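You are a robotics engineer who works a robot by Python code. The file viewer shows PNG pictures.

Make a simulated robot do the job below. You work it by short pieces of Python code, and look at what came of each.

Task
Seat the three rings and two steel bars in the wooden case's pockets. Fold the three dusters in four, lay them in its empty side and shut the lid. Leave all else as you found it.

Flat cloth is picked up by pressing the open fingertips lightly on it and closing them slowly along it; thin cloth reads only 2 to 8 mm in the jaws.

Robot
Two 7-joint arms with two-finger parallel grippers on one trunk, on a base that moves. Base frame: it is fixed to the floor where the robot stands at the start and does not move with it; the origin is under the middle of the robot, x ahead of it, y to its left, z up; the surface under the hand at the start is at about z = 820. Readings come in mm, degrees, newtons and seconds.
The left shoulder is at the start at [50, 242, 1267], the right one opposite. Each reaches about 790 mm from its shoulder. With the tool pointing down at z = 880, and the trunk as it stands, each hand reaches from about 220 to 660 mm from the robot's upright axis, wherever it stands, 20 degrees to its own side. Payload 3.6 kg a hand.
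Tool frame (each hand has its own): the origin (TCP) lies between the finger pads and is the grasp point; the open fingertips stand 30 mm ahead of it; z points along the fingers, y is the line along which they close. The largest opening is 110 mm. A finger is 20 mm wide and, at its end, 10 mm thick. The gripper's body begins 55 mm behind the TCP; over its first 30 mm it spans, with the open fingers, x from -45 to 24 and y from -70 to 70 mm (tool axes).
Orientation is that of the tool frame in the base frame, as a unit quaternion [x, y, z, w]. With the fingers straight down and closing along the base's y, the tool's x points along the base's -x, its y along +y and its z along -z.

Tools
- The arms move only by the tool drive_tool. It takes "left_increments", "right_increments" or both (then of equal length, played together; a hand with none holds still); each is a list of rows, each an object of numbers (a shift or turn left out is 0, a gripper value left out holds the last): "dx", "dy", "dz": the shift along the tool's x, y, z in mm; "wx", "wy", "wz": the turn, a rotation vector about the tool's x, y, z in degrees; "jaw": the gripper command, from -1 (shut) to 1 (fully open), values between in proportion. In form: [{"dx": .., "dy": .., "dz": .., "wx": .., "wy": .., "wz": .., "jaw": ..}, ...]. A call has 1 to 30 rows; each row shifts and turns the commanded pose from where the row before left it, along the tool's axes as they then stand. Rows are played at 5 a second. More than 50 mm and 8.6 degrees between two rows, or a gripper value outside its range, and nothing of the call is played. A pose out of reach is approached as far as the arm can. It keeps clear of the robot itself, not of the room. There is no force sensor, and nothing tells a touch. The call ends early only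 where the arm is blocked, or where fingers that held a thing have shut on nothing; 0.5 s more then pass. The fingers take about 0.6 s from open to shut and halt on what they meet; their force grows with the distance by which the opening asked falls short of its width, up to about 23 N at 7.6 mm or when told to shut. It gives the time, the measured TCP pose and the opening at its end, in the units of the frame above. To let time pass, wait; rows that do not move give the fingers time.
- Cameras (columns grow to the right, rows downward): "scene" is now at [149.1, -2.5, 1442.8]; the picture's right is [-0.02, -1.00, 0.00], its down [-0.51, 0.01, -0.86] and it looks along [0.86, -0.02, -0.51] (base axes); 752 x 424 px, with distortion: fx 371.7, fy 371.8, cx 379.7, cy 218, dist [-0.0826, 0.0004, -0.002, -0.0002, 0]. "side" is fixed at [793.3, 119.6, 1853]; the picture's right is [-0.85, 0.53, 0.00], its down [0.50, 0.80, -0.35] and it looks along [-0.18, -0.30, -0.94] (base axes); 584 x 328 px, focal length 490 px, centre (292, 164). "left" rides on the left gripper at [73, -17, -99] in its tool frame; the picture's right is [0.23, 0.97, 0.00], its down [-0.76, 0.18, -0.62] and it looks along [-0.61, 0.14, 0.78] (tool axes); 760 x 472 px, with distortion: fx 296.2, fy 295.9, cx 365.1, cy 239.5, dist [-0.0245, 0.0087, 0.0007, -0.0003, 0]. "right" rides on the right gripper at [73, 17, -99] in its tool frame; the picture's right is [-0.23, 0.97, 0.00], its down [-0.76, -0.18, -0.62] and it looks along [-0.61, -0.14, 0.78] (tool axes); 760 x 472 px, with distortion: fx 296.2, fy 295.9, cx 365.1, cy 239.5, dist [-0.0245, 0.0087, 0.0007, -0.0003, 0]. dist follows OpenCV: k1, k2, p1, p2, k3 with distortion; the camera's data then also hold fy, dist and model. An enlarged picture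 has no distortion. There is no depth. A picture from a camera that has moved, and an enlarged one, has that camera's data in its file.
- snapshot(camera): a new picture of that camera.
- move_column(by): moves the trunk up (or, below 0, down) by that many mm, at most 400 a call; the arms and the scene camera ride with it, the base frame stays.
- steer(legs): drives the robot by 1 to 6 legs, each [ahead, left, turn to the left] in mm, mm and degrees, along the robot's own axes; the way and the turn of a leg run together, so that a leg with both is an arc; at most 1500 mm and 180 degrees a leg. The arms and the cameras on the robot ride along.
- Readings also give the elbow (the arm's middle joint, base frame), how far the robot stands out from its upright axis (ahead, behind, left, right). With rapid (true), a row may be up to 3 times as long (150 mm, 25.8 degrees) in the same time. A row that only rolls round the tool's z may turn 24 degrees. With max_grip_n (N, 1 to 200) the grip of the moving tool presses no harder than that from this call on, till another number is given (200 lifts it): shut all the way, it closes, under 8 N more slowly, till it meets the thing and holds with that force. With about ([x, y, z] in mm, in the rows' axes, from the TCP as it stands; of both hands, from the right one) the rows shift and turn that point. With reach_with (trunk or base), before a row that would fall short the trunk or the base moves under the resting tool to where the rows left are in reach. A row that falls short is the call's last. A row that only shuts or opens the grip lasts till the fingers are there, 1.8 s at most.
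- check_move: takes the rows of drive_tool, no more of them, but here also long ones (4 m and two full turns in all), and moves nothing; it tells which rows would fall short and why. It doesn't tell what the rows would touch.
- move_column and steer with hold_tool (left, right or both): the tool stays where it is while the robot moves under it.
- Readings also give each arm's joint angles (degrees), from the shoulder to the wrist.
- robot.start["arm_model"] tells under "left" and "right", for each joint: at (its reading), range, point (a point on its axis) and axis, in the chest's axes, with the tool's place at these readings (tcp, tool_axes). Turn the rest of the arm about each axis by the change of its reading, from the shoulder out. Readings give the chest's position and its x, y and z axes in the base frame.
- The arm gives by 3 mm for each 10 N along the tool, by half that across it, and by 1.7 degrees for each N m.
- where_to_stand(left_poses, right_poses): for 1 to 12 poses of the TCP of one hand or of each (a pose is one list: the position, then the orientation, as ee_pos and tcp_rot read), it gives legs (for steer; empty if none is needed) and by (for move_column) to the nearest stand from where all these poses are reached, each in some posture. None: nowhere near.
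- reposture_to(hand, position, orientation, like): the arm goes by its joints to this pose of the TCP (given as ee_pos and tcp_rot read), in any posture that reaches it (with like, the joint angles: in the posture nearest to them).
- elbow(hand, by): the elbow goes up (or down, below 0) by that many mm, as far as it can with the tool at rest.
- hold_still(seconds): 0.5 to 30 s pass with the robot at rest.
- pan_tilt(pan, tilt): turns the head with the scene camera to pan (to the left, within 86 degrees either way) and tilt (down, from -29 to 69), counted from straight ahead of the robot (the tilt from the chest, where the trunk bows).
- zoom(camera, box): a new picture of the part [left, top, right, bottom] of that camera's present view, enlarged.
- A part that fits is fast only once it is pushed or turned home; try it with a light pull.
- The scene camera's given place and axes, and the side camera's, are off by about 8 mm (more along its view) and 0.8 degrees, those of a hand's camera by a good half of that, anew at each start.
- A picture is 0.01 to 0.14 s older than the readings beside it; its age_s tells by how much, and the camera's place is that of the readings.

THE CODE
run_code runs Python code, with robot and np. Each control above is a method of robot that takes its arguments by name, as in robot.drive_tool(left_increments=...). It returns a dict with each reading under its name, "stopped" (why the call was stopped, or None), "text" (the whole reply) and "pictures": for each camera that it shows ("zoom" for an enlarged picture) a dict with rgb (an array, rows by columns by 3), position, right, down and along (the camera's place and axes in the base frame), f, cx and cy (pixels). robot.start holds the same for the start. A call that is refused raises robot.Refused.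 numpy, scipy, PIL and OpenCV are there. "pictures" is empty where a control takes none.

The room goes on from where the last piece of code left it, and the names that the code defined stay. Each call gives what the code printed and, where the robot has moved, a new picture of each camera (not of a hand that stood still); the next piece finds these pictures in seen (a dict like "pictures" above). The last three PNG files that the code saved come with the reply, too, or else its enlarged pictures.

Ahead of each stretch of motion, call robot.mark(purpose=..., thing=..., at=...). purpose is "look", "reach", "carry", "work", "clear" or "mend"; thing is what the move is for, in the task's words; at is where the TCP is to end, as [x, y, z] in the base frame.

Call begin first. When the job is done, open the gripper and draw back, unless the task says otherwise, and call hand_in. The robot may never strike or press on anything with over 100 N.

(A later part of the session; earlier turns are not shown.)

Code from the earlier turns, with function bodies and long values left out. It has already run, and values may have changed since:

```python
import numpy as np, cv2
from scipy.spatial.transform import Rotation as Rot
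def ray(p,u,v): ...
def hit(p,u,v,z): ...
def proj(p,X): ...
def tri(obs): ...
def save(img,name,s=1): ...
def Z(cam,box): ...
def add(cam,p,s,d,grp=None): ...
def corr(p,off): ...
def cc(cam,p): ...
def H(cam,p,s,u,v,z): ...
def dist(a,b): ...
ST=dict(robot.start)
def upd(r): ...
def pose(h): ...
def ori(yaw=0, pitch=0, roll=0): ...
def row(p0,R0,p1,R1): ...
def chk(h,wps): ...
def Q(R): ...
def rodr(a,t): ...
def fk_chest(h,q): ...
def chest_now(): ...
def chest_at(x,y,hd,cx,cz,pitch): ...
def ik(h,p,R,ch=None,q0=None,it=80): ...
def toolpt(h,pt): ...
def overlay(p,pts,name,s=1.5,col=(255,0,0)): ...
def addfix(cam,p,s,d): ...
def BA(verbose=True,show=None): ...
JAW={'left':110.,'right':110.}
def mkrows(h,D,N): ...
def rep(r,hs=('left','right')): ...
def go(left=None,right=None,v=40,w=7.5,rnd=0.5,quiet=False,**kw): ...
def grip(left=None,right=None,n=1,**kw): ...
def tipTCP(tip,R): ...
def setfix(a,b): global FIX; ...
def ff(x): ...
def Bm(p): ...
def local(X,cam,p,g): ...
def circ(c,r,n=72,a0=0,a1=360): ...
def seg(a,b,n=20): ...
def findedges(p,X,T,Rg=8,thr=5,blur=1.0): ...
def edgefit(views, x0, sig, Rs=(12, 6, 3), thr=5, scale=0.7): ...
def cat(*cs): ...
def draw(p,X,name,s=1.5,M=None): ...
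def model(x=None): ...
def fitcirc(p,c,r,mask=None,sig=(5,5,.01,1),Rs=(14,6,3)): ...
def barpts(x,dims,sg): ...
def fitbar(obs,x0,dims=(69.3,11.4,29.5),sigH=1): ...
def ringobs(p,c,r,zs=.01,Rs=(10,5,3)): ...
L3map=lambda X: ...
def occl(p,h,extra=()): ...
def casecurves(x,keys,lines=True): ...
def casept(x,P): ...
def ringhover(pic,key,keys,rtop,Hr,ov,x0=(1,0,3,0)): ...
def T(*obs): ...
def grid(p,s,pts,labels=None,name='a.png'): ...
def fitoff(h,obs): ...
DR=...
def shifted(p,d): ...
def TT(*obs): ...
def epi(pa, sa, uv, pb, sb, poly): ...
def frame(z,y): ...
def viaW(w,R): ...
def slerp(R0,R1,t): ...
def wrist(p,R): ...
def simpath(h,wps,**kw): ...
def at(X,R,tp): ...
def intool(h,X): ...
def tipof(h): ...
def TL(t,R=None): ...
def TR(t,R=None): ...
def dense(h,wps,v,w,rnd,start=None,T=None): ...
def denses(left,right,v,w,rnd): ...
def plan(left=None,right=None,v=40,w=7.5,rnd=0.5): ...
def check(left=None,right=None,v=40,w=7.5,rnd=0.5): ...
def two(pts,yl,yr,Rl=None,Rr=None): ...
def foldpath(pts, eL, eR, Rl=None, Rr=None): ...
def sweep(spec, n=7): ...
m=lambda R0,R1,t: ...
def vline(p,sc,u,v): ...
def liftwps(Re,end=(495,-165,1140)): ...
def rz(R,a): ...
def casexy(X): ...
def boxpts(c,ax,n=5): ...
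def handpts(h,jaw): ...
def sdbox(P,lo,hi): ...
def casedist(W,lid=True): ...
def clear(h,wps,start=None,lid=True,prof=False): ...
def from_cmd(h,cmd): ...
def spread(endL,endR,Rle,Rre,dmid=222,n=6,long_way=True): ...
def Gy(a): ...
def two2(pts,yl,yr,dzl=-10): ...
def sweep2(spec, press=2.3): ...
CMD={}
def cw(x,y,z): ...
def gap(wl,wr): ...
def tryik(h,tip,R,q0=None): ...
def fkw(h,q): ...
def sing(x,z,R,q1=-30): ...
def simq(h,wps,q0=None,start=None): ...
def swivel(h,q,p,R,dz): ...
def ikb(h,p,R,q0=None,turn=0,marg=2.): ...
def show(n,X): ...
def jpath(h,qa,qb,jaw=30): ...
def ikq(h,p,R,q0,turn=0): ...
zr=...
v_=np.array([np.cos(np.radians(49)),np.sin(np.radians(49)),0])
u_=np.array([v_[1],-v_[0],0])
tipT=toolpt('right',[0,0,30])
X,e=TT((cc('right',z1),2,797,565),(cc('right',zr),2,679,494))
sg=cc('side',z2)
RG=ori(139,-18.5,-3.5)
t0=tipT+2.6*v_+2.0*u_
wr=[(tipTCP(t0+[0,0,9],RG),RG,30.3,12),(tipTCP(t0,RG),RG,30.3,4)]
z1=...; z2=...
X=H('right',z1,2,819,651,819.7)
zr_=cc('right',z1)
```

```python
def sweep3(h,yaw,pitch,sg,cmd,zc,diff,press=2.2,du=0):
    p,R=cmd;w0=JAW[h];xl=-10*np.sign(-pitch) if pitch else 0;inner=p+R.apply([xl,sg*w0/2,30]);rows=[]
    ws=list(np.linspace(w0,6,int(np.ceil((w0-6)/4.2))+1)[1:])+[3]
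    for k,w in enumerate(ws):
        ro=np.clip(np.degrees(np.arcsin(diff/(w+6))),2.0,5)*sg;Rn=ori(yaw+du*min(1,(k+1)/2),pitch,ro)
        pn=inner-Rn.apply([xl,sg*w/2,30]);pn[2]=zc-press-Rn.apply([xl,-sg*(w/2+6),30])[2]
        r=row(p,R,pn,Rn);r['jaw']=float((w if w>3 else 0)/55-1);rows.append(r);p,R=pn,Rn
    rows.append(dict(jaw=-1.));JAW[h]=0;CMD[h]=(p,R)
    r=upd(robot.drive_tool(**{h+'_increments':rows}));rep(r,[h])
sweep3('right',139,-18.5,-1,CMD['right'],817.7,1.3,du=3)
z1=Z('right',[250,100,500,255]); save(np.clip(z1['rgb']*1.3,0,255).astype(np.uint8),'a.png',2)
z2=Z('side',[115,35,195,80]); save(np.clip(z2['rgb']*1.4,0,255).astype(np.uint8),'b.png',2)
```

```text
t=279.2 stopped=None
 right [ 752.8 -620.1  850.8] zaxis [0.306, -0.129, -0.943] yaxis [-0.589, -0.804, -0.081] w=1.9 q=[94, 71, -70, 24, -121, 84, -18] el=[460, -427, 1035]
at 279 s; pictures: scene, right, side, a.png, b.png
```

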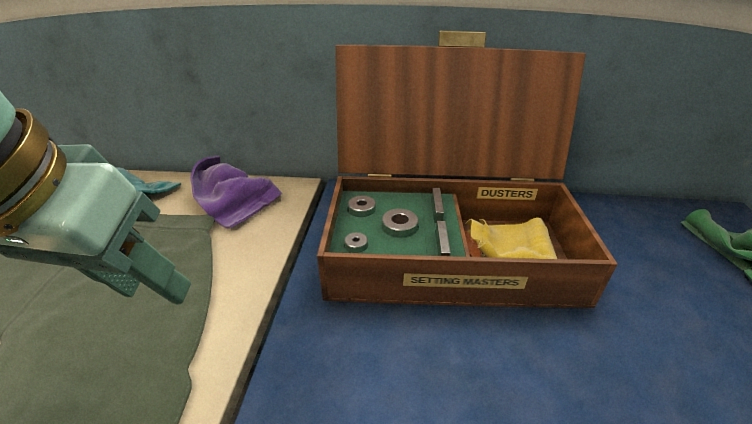

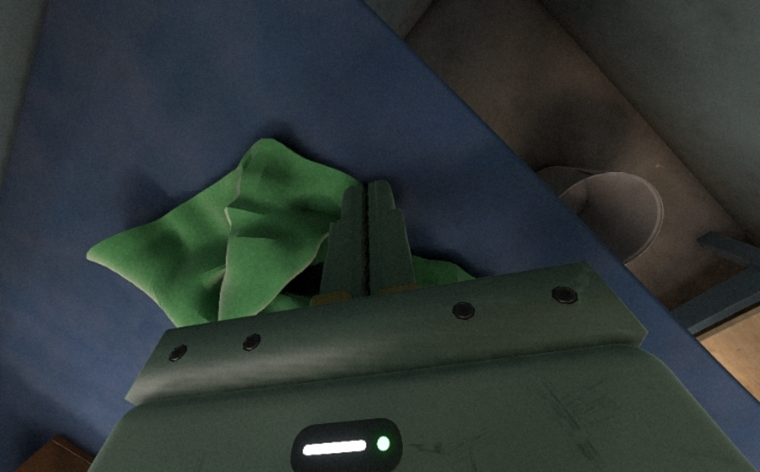

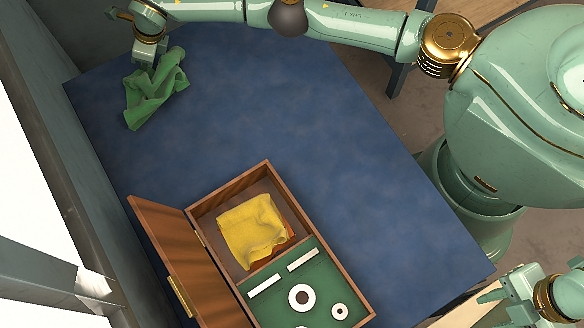

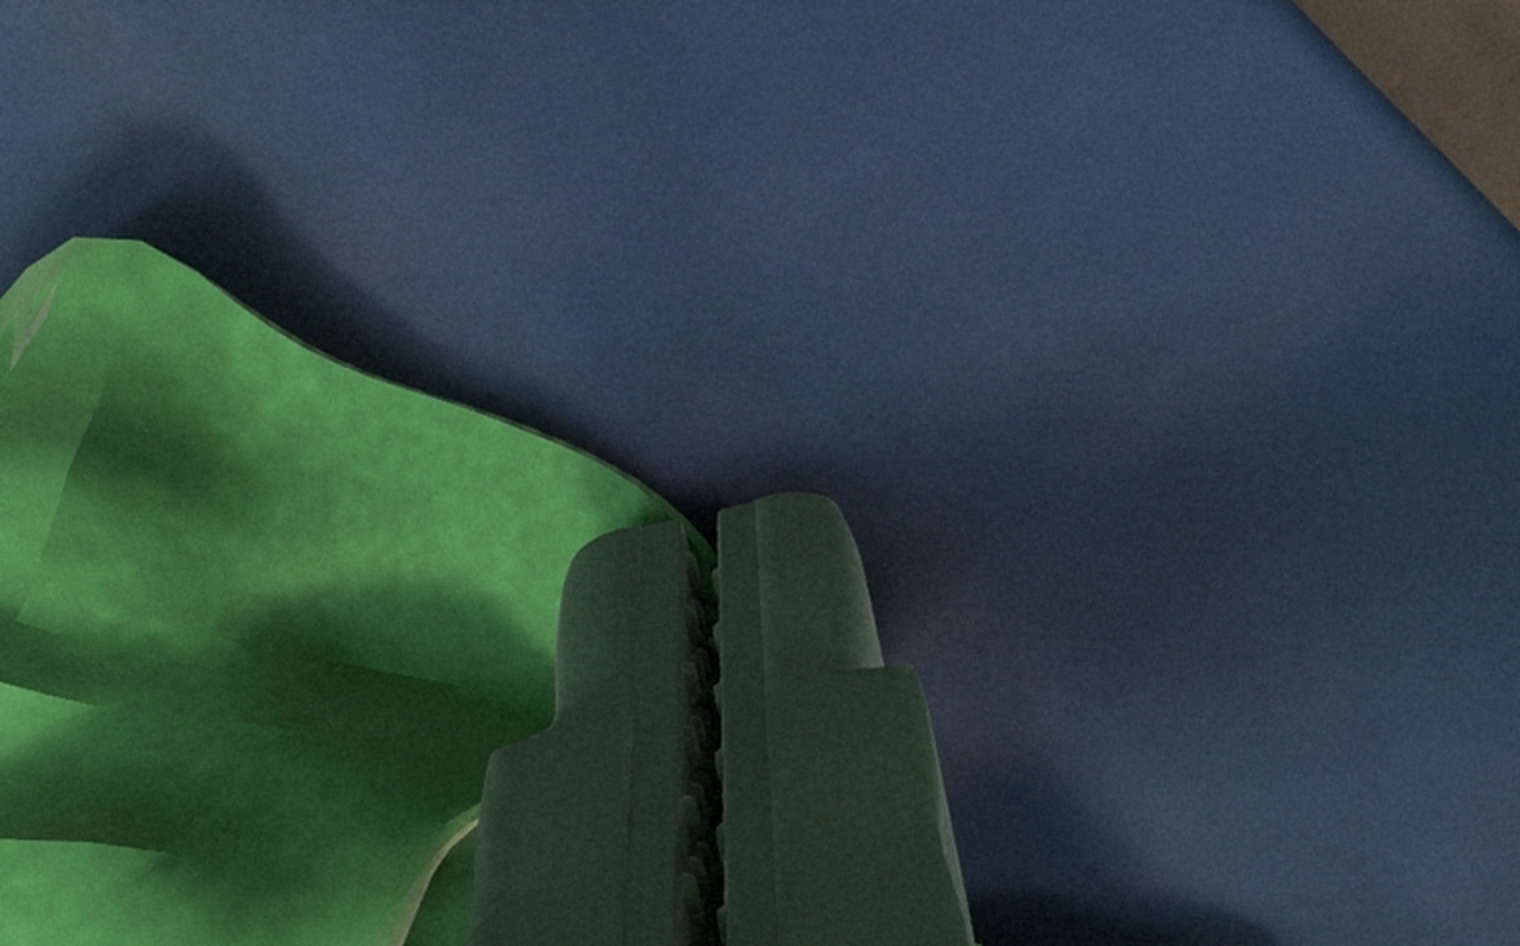

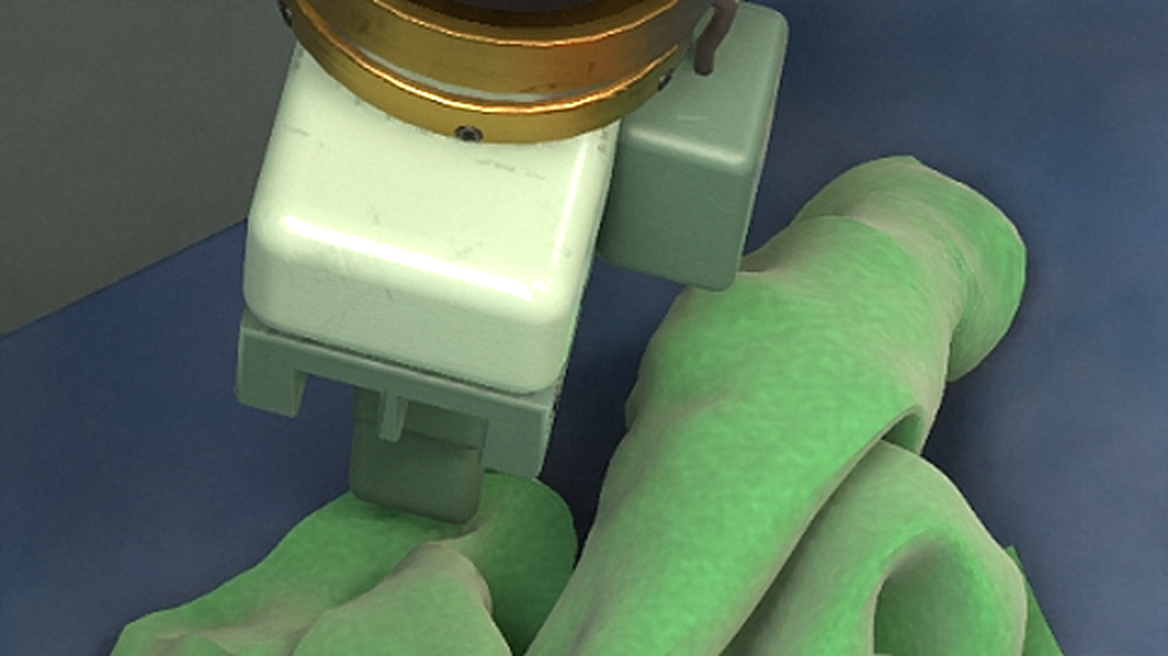

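```python
def lean(zax,yaw):
    R=ori(yaw);z=np.array(zax,float);z/=np.linalg.norm(z);ax=np.cross([0,0,-1],z);return Rot.from_rotvec(ax/np.linalg.norm(ax)*np.arccos(-z[2]))*R
from_cmd('right',CMD['right']);t=tipof('right');R0=pose('right')[1];print(t)
cp,cR=chest_now()
R1=lean([.33,-.1,-.94],138);R2=lean([.4,0,-.92],125);R3=lean([.35,.15,-.92],112);R4=lean([.25,.22,-.94],100)
wr=[(TR(t+[-1,3,14],R0),R0,0,5),(TR(t+[-8,25,90],R0),R0,0,18),(TR([725,-535,1050],R1),R1,0,28),(TR([660,-450,1170],R2),R2,0,30),(TR([570,-310,1180],R3),R3,0,32),(TR([520,-170,1178],R4),R4,0,26)]
o=simq('right',wr);print(o[::4].round().astype(int));print(o[-1].round());check(right=wr);clear('right',wr)
```

```text
[ 767.2 -627.2  823.2]
[[  95   70  -69   20 -121   84  -19    0  467 -419 1035]
 [  96   72  -70   25 -122   85  -17    0  459 -427 1038]
 [ 102   77  -72   37 -129   93  -13    0  438 -444 1053]
 [ 112   80  -73   49 -140  106  -12    0  421 -456 1068]
 [ 124   81  -73   59 -155  126  -13    0  411 -460 1083]
 [ 157   81  -99   68 -159  142  -10    0  397 -463 1111]
 [ 168   78 -101   75 -162  156   -3   15  391 -461 1130]
 [ 168   81  -95   94 -156  162   22   23  383 -469 1118]
 [ 168   78  -92  105 -140  162   51   15  389 -461 1136]
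 [ 162   69  -84  109 -127  160   77    0  413 -434 1170]]
[ 154.   64.  -75.  111. -123.  157.   90.    0.  432. -416. 1176.]
32 rows: right hand would fall short: row 18, 19, 20, 21, 22, 23, 24, 25, 26, 27, 28, 29 (row 18: joint 1, 5 at its end (1 is at the shoulder); short by 29.0 mm and 3.0 degrees; another posture of the arm reaches the last pose; with reach_with the robot looks for a place from which the rows are in reach)
right clearance [case, table] {'cam': [393.4, 138.0], 'body': [306.4, 65.5], 'wrist': [342.7, 131.0], 'fingers': [289.8, -1.3]}
at 279 s; pictures: scene, side
```

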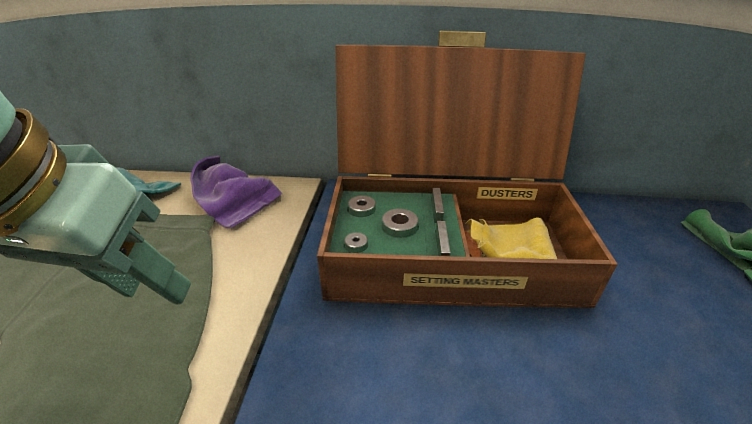

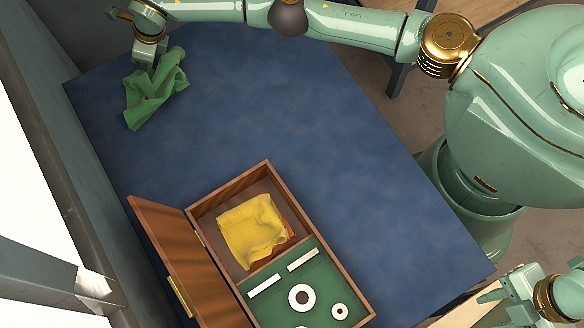

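```python
R1=lean([.32,-.17,-.93],136)
wr=[(TR(t+[-1,3,14],R0),R0,0,5),(TR(t+[-15,20,65],R0),R0,0,16),(TR([715,-565,945],R1),R1,0,24)]
print(simq('right',wr)[-1].round(),ikb('right',wr[-1][0],R1,[130,50,-90,55,-130,105,-5],turn=-20))
if check(right=wr):
    robot.mark(purpose='carry',thing='green duster',at=[float(x) for x in wr[-1][0]])
    r=go(right=wr)
    if not r['stopped'] and ST['right_gripper_width']>1:
        r=upd(robot.steer(legs=[[0,0,-20]],hold_tool='right'));rep(r);print(ST['robot x, y, heading'])
```

```text
[ 104.   92.  -69.   72. -139.  107.    6.    0.  366. -484. 1062.] ([118, 57, -90, 60, -130, 99, 14], np.float64(0.0), [357.0, -498.0, 1090.0])
12 rows: every row is in reach
t=282.1 stopped=None
 right [ 700.7 -556.6  969.6] zaxis [0.32, -0.168, -0.932] yaxis [-0.673, -0.733, -0.099] w=1.5 q=[103, 92, -67, 72, -139, 107, 6] el=[365, -484, 1062]
t=285.6 stopped=None
 left [ 537.6   95.8 1019.6] zaxis [0.274, -0.224, -0.935] yaxis [0.446, 0.891, -0.083] w=40.0 q=[143, 42, -101, 122, 131, -86, 81] el=[406, 417, 1194]
 right [ 701.6 -555.8  969.3] zaxis [0.321, -0.172, -0.931] yaxis [-0.678, -0.728, -0.099] w=1.5 q=[108, 56, -72, 60, -144, 107, 9] el=[363, -496, 1066]
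[63.6, 0.7, -2.0]
at 286 s; pictures: scene, right, left, side
```

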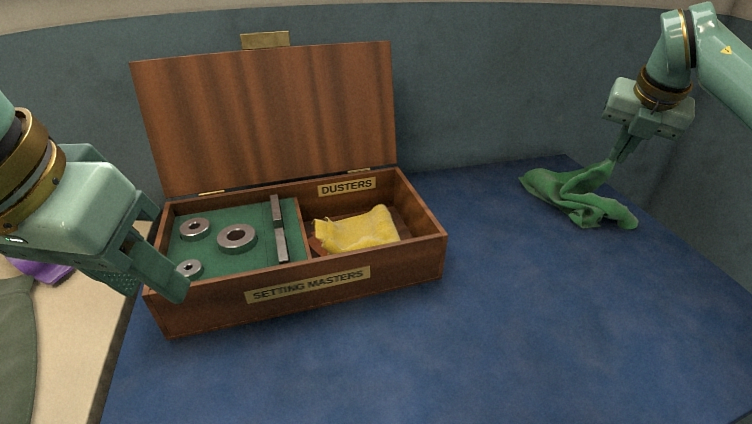

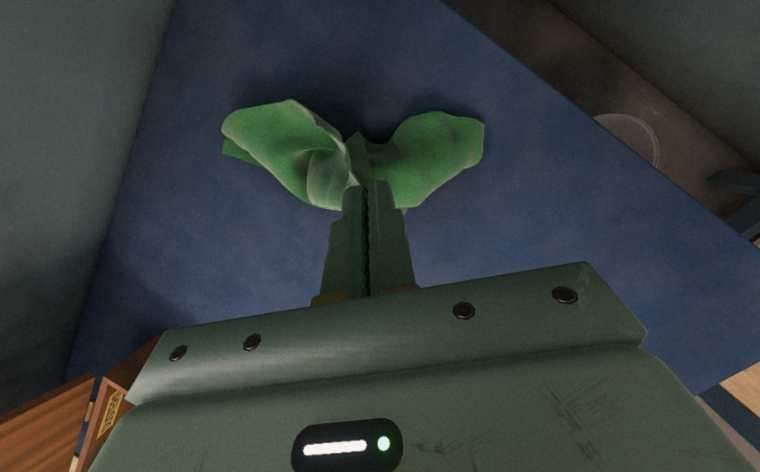

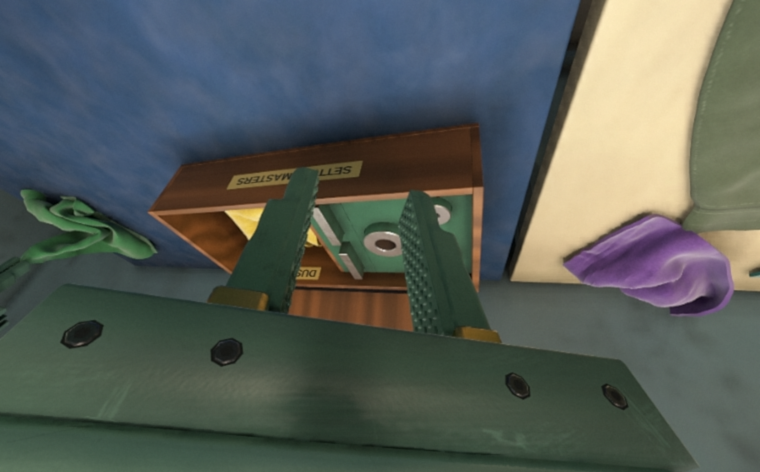

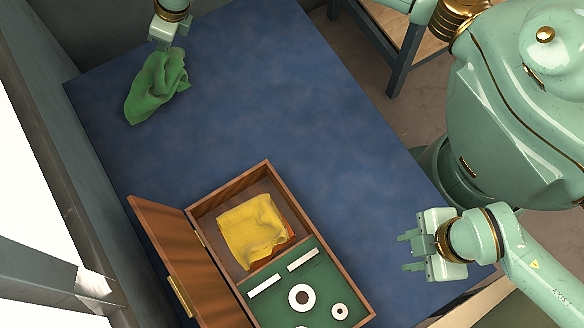

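```python
def br(p,k=1.5): return np.clip(p['rgb']*float(k),0,255).astype(np.uint8)
za=Z('scene',[580,135,660,190]); save(br(za),'a.png',2)
z2=Z('side',[125,30,205,80]); save(br(z2),'b.png',2)
z1=Z('right',[310,140,430,215]); save(br(z1),'c.png',2)
```

```text
at 286 s; pictures: a.png, b.png, c.png
```

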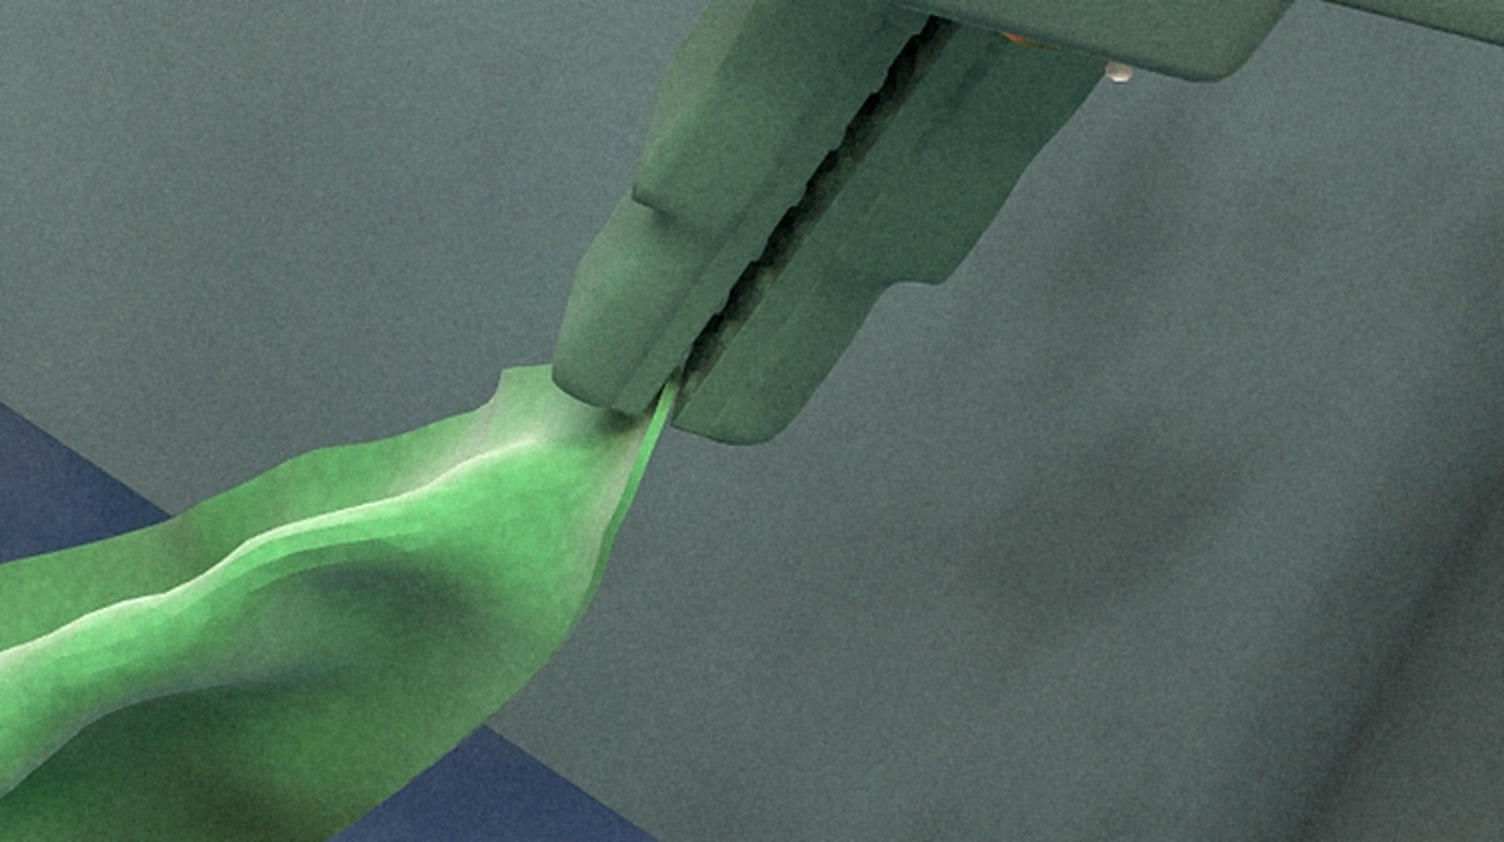

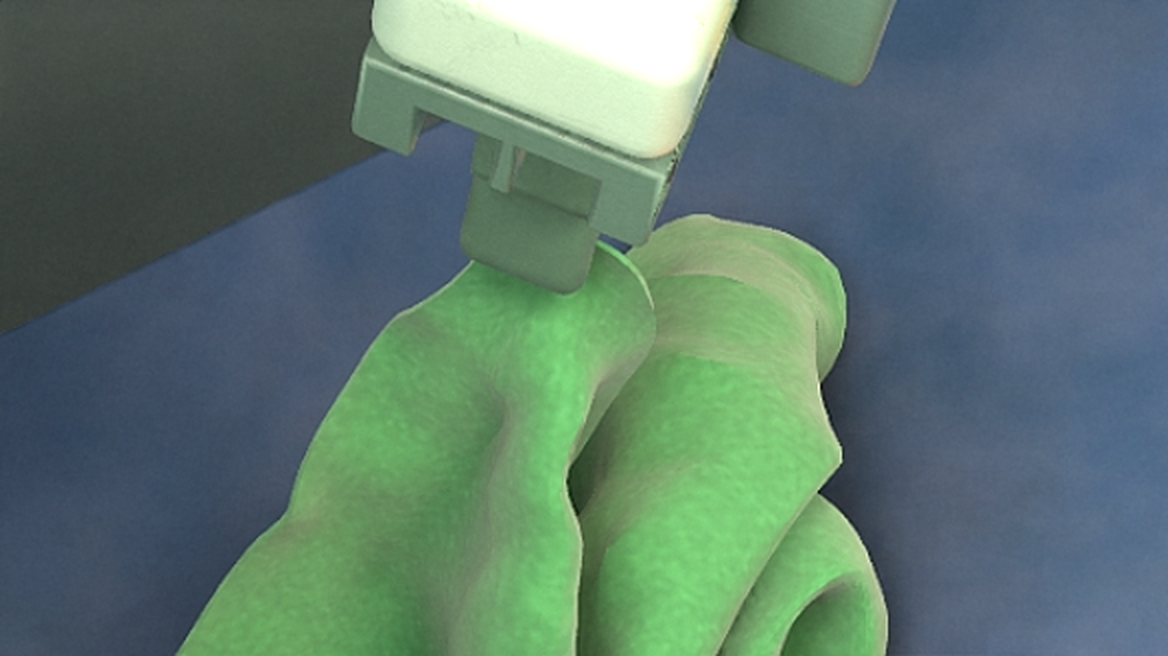

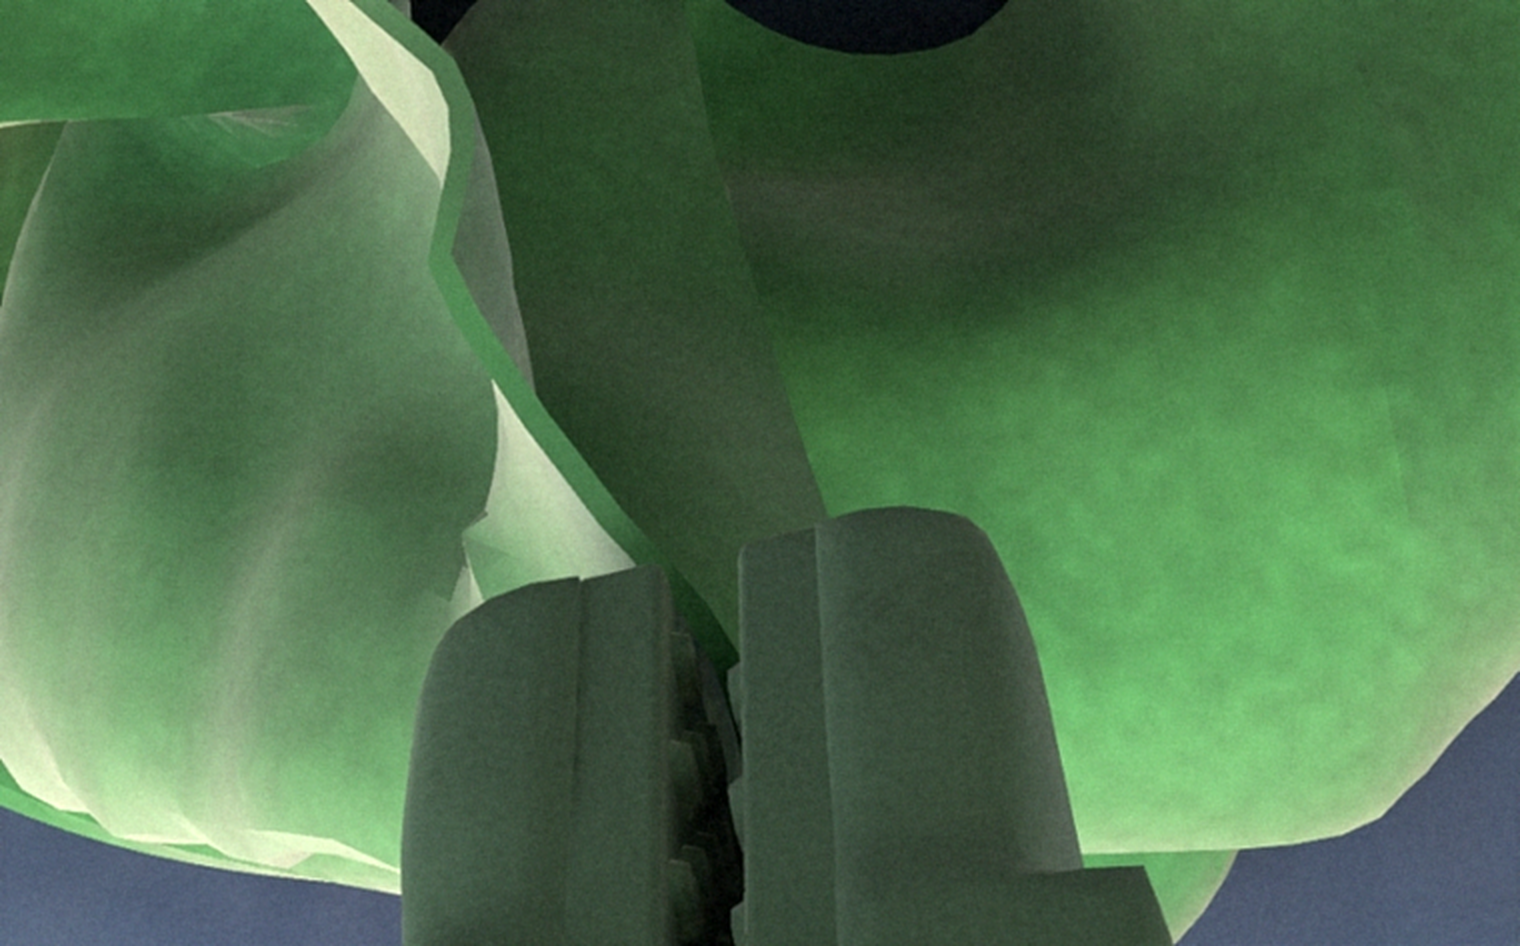

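```python
cp,cR=chest_now()
for l2,l3,l4 in [([.45,-.05,-.89],[.42,.12,-.9],[.3,.25,-.92]),([.55,-.1,-.83],[.5,.12,-.86],[.35,.28,-.89])]:
    R2=lean(l2,126);R3=lean(l3,113);R4=lean(l4,100)
    wr=[(TR([695,-520,1060],R2),R2,0,24),(TR([640,-430,1172],R2),R2,0,28),(TR([565,-300,1182],R3),R3,0,30),(TR([515,-165,1180],R4),R4,0,24),(TR([512,-158,1146],R4),R4,0,12)]
    o=simq('right',wr);print(o[::5].round().astype(int));print(o[-1].round());check(right=wr)
```

```text
[[ 108   56  -72   60 -143  107    9    0  364 -496 1066]
 [ 113   58  -70   65 -143  112   13    0  353 -502 1081]
 [ 120   59  -68   70 -144  121   19    0  344 -505 1105]
 [ 132   57  -72   76 -147  135   20    0  341 -496 1142]
 [ 137   54  -71   85 -147  147   30    0  340 -488 1163]
 [ 133   50  -60   97 -144  155   53    0  357 -476 1161]
 [ 129   41  -52  100 -145  161   71    0  395 -440 1164]
 [ 124   34  -46  105 -144  161   87    0  423 -409 1152]]
[ 120.   33.  -44.  109. -145.  161.   90.    0.  430. -409. 1135.]
27 rows: every row is in reach
[[ 108   56  -72   60 -143  107    9    0  364 -496 1066]
 [ 110   60  -68   70 -143  109   17    0  343 -510 1074]
 [ 115   63  -64   80 -143  113   27    0  326 -518 1088]
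 [ 127   60  -67   85 -148  128   27    0  329 -509 1125]
 [ 134   57  -66   92 -147  142   36    0  334 -498 1150]
 [ 130   52  -56  102 -143  150   58    0  354 -483 1151]
 [ 127   42  -49  104 -143  156   76    0  393 -446 1156]
 [ 121   34  -42  108 -145  159   90    0  426 -412 1141]]
[ 118.   34.  -41.  112. -146.  159.   92.    0.  431. -412. 1125.]
27 rows: every row is in reach
at 286 s; pictures: scene, side
```

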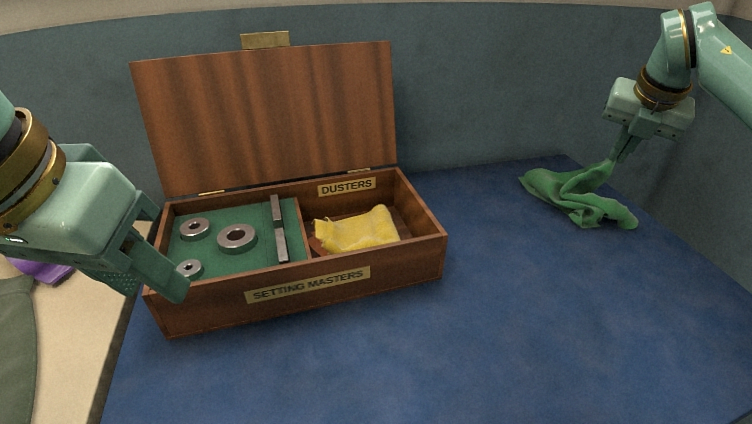

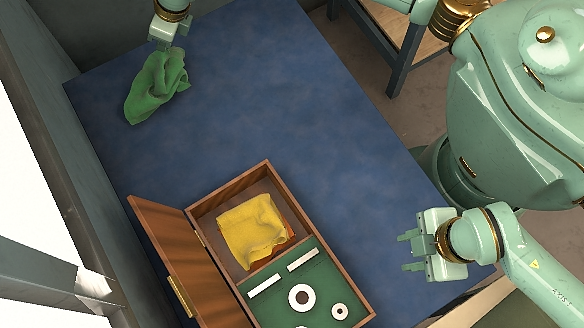

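```python
R2=lean([.5,-.08,-.86],126);R3=lean([.46,.12,-.88],113);R4=lean([.33,.28,-.9],100)
wr=[(TR([695,-520,1060],R2),R2,0,24),(TR([640,-430,1172],R2),R2,0,28),(TR([565,-300,1182],R3),R3,0,28),(TR([520,-165,1180],R4),R4,0,22),(TR([517,-158,1144],R4),R4,0,12)]
if check(right=wr):
    robot.mark(purpose='carry',thing='green duster',at=[float(x) for x in wr[-1][0]])
    go(right=wr);print(tipof('right'))
```

```text
28 rows: every row is in reach
t=291.5 stopped=None
 right [ 503.  -163.1 1167.6] zaxis [0.333, 0.28, -0.9] yaxis [-0.92, -0.114, -0.376] w=1.5 q=[125, 39, -52, 110, -125, 139, 105] el=[408, -432, 1149]
[ 517.4 -158.2 1144.5]
at 292 s; pictures: scene, right, side
```

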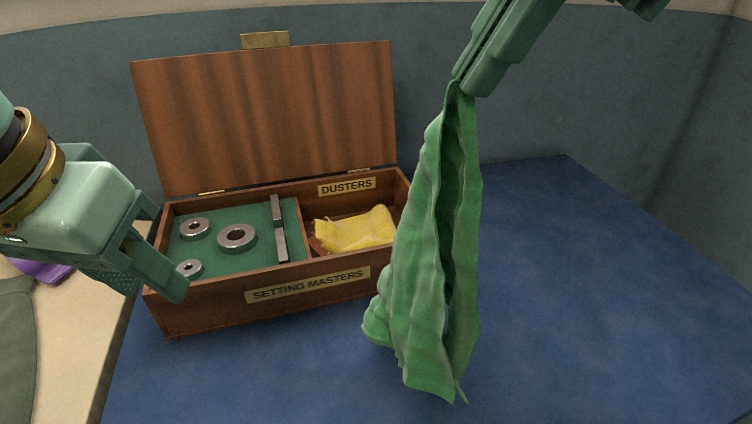

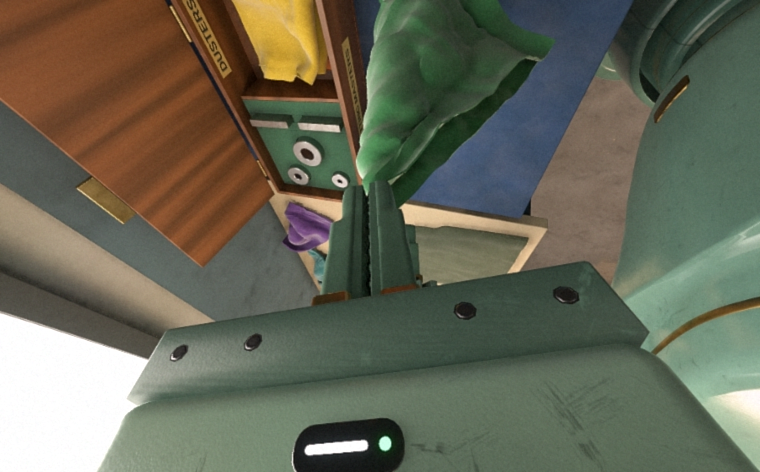

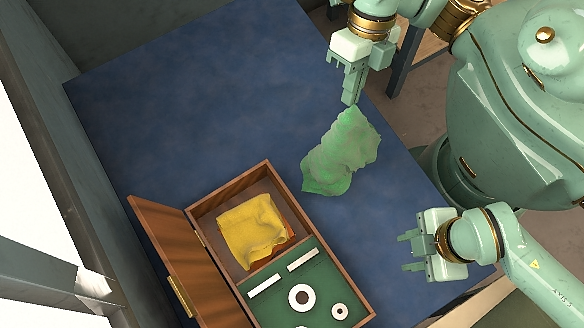

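```python
za=Z('scene',[330,290,560,420]);za=Z('scene',[330,290,560,420]); save(br(za,1.3),'a.png',2)
zb=Z('side',[255,95,435,200]); save(br(zb,1.3),'b.png',2)
zc=Z('right',[350,0,600,156]); save(br(zc,1.4),'c.png',2)
```

```text
at 294 s; pictures: a.png, b.png, c.png
```

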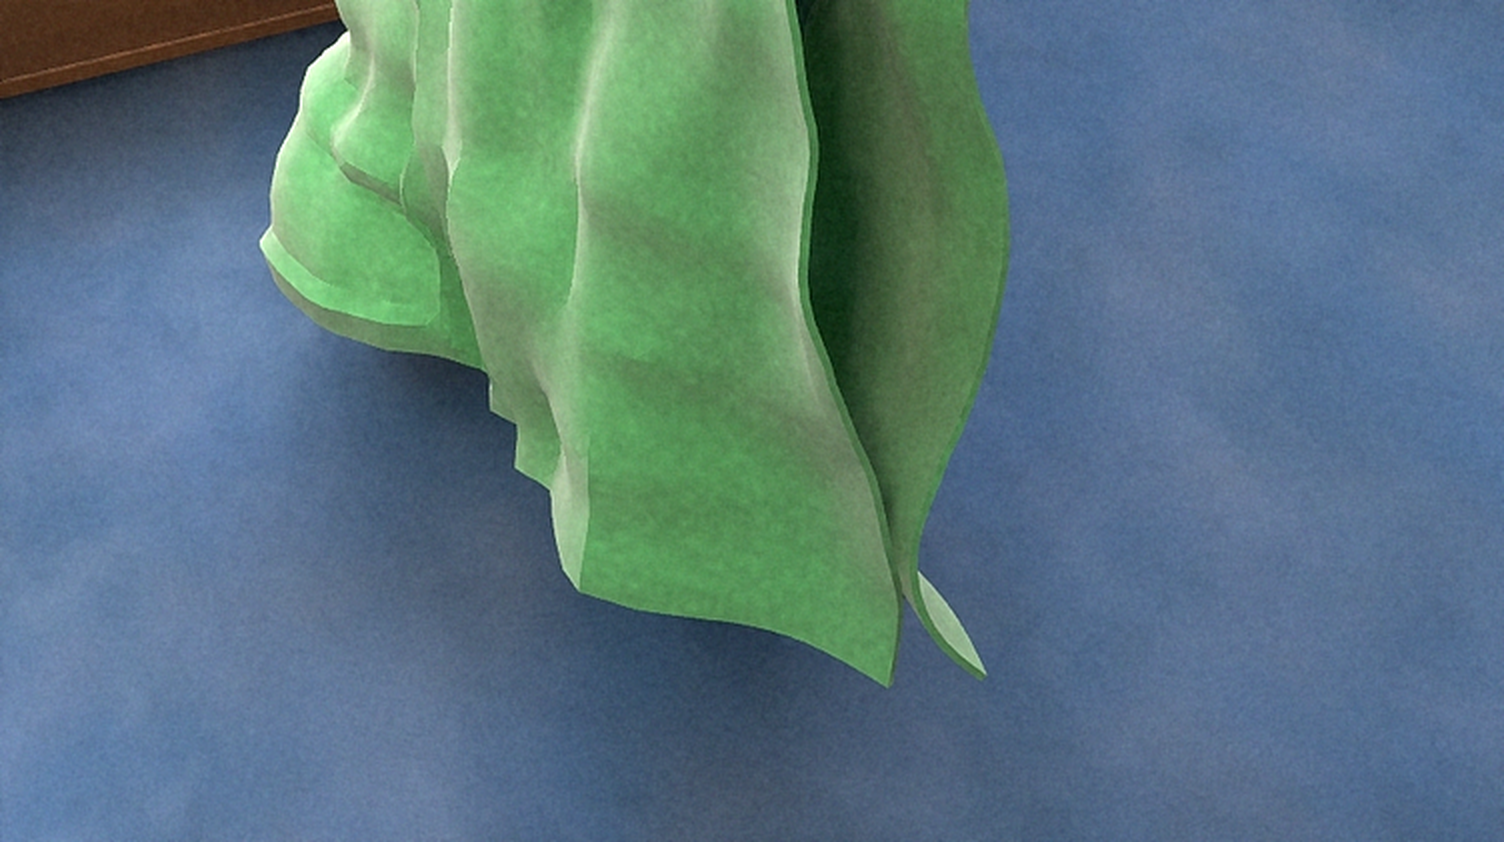

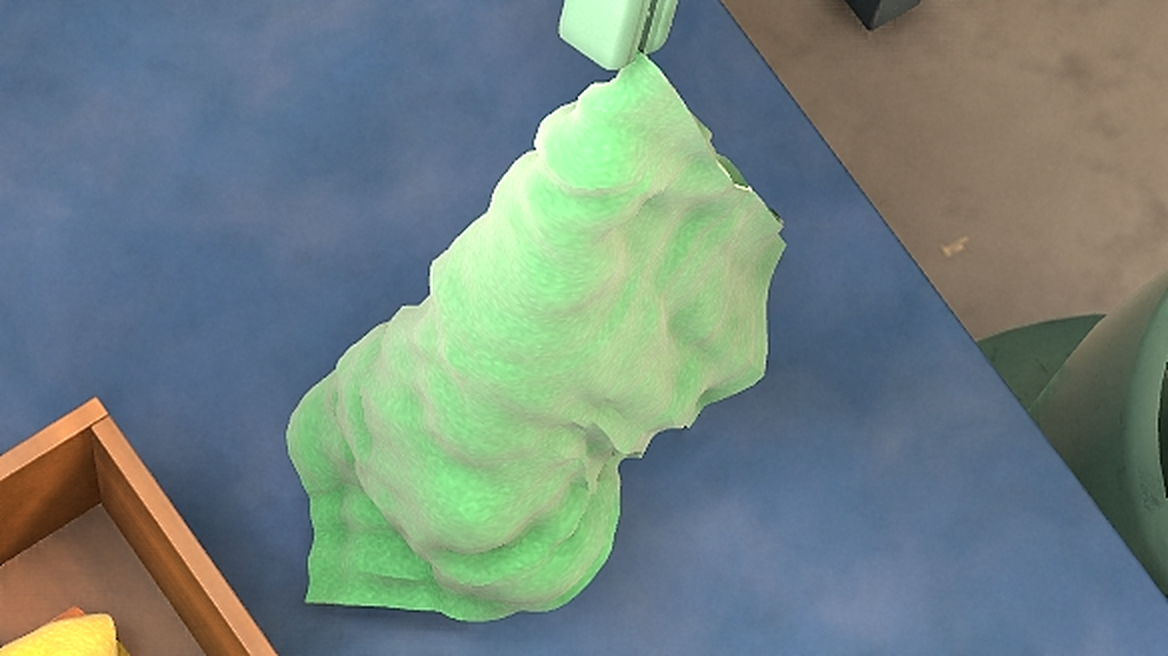

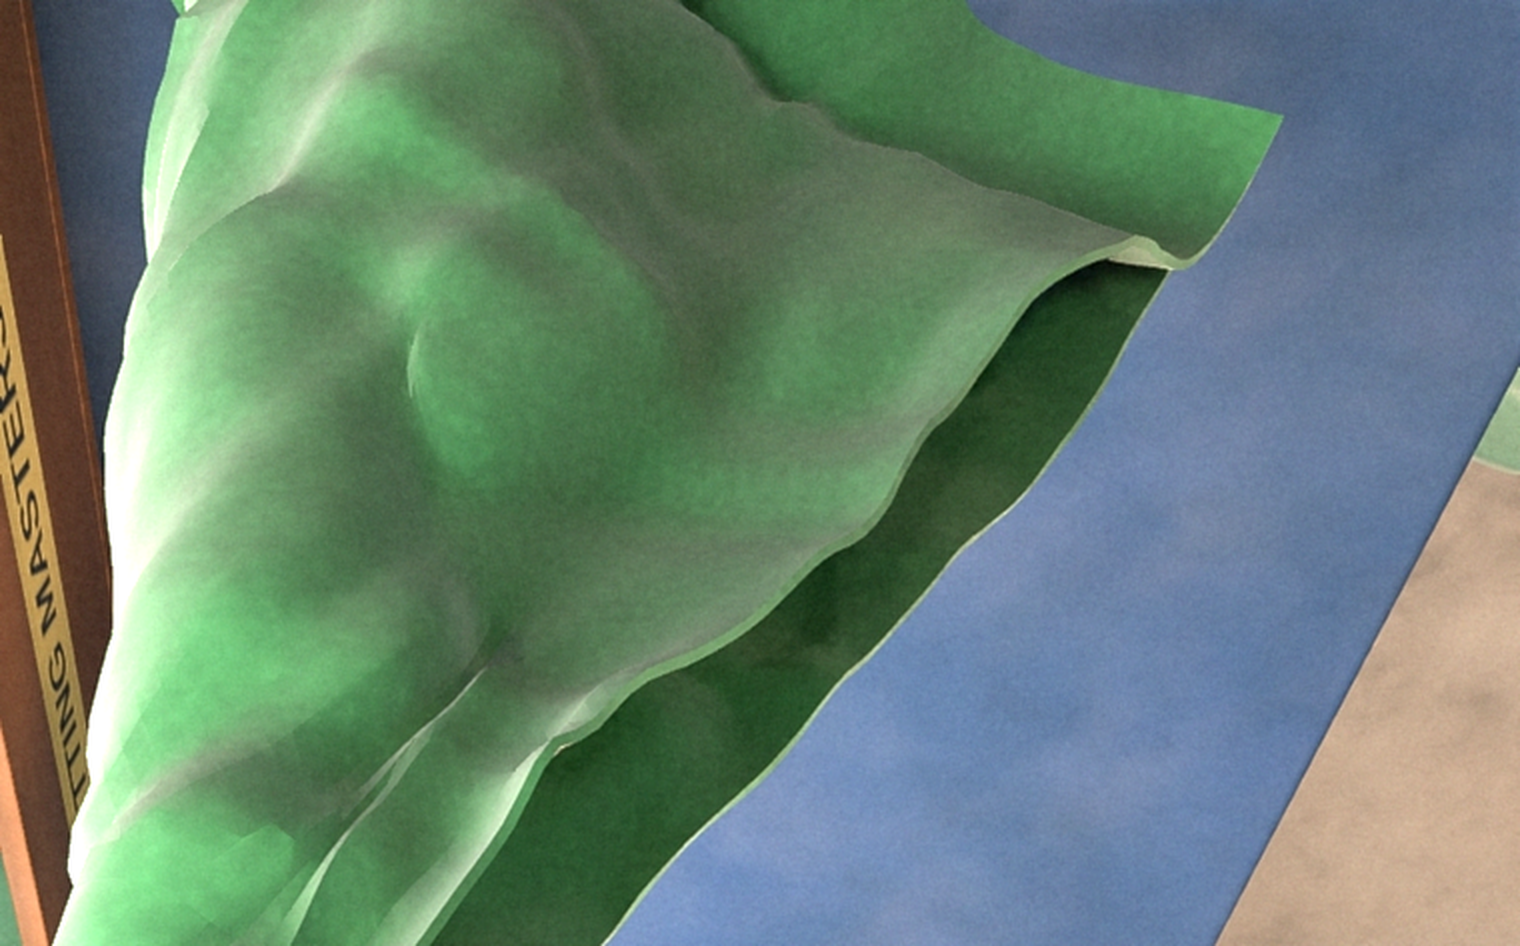

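```python
sa,sb,sr=cc('scene',za),cc('side',zb),shifted(cc('right',zc),-DR)
B,e=TT((sa,2,986,676),(sr,2,1284,116));print('B',B,e)
A,e=TT((sa,2,889,686),(sb,2,786,245));print('A',A,e)
print('A bottom',TT((sa,2,580,590),(sb,2,765,376)),TT((sa,2,515,467),(sb,2,690,428)),TT((sa,2,492,408),(sb,2,640,458)))
Bedge=[(1284,116),(1240,205),(1200,258),(1180,266),(1140,240),(1090,258),(1030,305),(930,435),(865,535)]
for uv in [(950,645),(918,590),(922,540),(950,460),(985,360),(1005,250)]: print('B up',uv,epi(sa,2,uv,sr,2,Bedge))
Aedge=[(1168,272),(1100,395),(1025,495),(960,550),(850,670),(760,780),(690,840)]
for uv in [(898,600),(880,490),(845,410),(808,300),(815,160)]: print('A up',uv,epi(sa,2,uv,sr,2,Aedge))
for uv in [(1180,95),(1080,72),(985,30)]: print('B bottom',epi(sr,2,uv,sa,2,[(986,676),(960,620),(920,572),(903,590),(850,560)]), H('right',zc,2,*uv,900)-DR)
print('bottom',H('side',zb,2,306,602,823),tipof('right'))
```

```text
B [ 418.5 -160.5  918.6] [0.0, 0.0]
A [ 419.8 -146.   921. ] [0.2, 0.2]
A bottom (array([ 449.2, -113.8,  909.4]), [0.3, 0.3]) (array([ 477.1, -114.6,  896.8]), [0.1, 0.1]) (array([ 494.4, -117.2,  886.1]), [0.1, 0.1])
B up (950, 645) (array([ 420.7, -155. ,  925.5]), np.float64(0.06), (1251, 182))
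B up (918, 590) (array([ 424.6, -150.7,  934.6]), np.float64(0.05), (1209, 245))
B up (922, 540) (array([ 427.4, -151.5,  941.6]), np.float64(0.02), (1190, 262))
B up (950, 460) (array([ 431.6, -155.9,  951.8]), np.float64(0.02), (1170, 259))
B up (985, 360) (array([ 437.8, -162.3,  962.5]), np.float64(0.03), (1137, 241))
B up (1005, 250) (array([ 444. , -165.9,  976.1]), np.float64(0.01), (1092, 257))
A up (898, 600) (array([ 426.9, -147.5,  932. ]), np.float64(3.78), (1168, 272))
A up (880, 490) (array([ 432.1, -146.6,  948.2]), np.float64(0.07), (1140, 322))
A up (845, 410) (array([ 436.5, -141.7,  961.6]), np.float64(0.04), (1092, 405))
A up (808, 300) (array([ 443.2, -137.5,  977.2]), np.float64(0.09), (1028, 492))
A up (815, 160) (array([ 450.6, -139.4,  994.9]), np.float64(0.04), (967, 544))
B bottom (array([ 432. , -161.8,  914.4]), np.float64(0.02), (942, 598)) [ 430.6 -158.2  903.9]
B bottom (array([ 444.7, -160. ,  899.9]), np.float64(0.03), (873, 573)) [ 445.1 -161.3  903.9]
B bottom (array([ 456.9, -162.2,  884.8]), np.float64(4.73), (850, 560)) [ 459.6 -166.7  903.9]
bottom [ 607.1 -150.4  823. ] [ 517.4 -158.2 1144.5]
at 294 s; pictures: none, as the robot has not moved
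```

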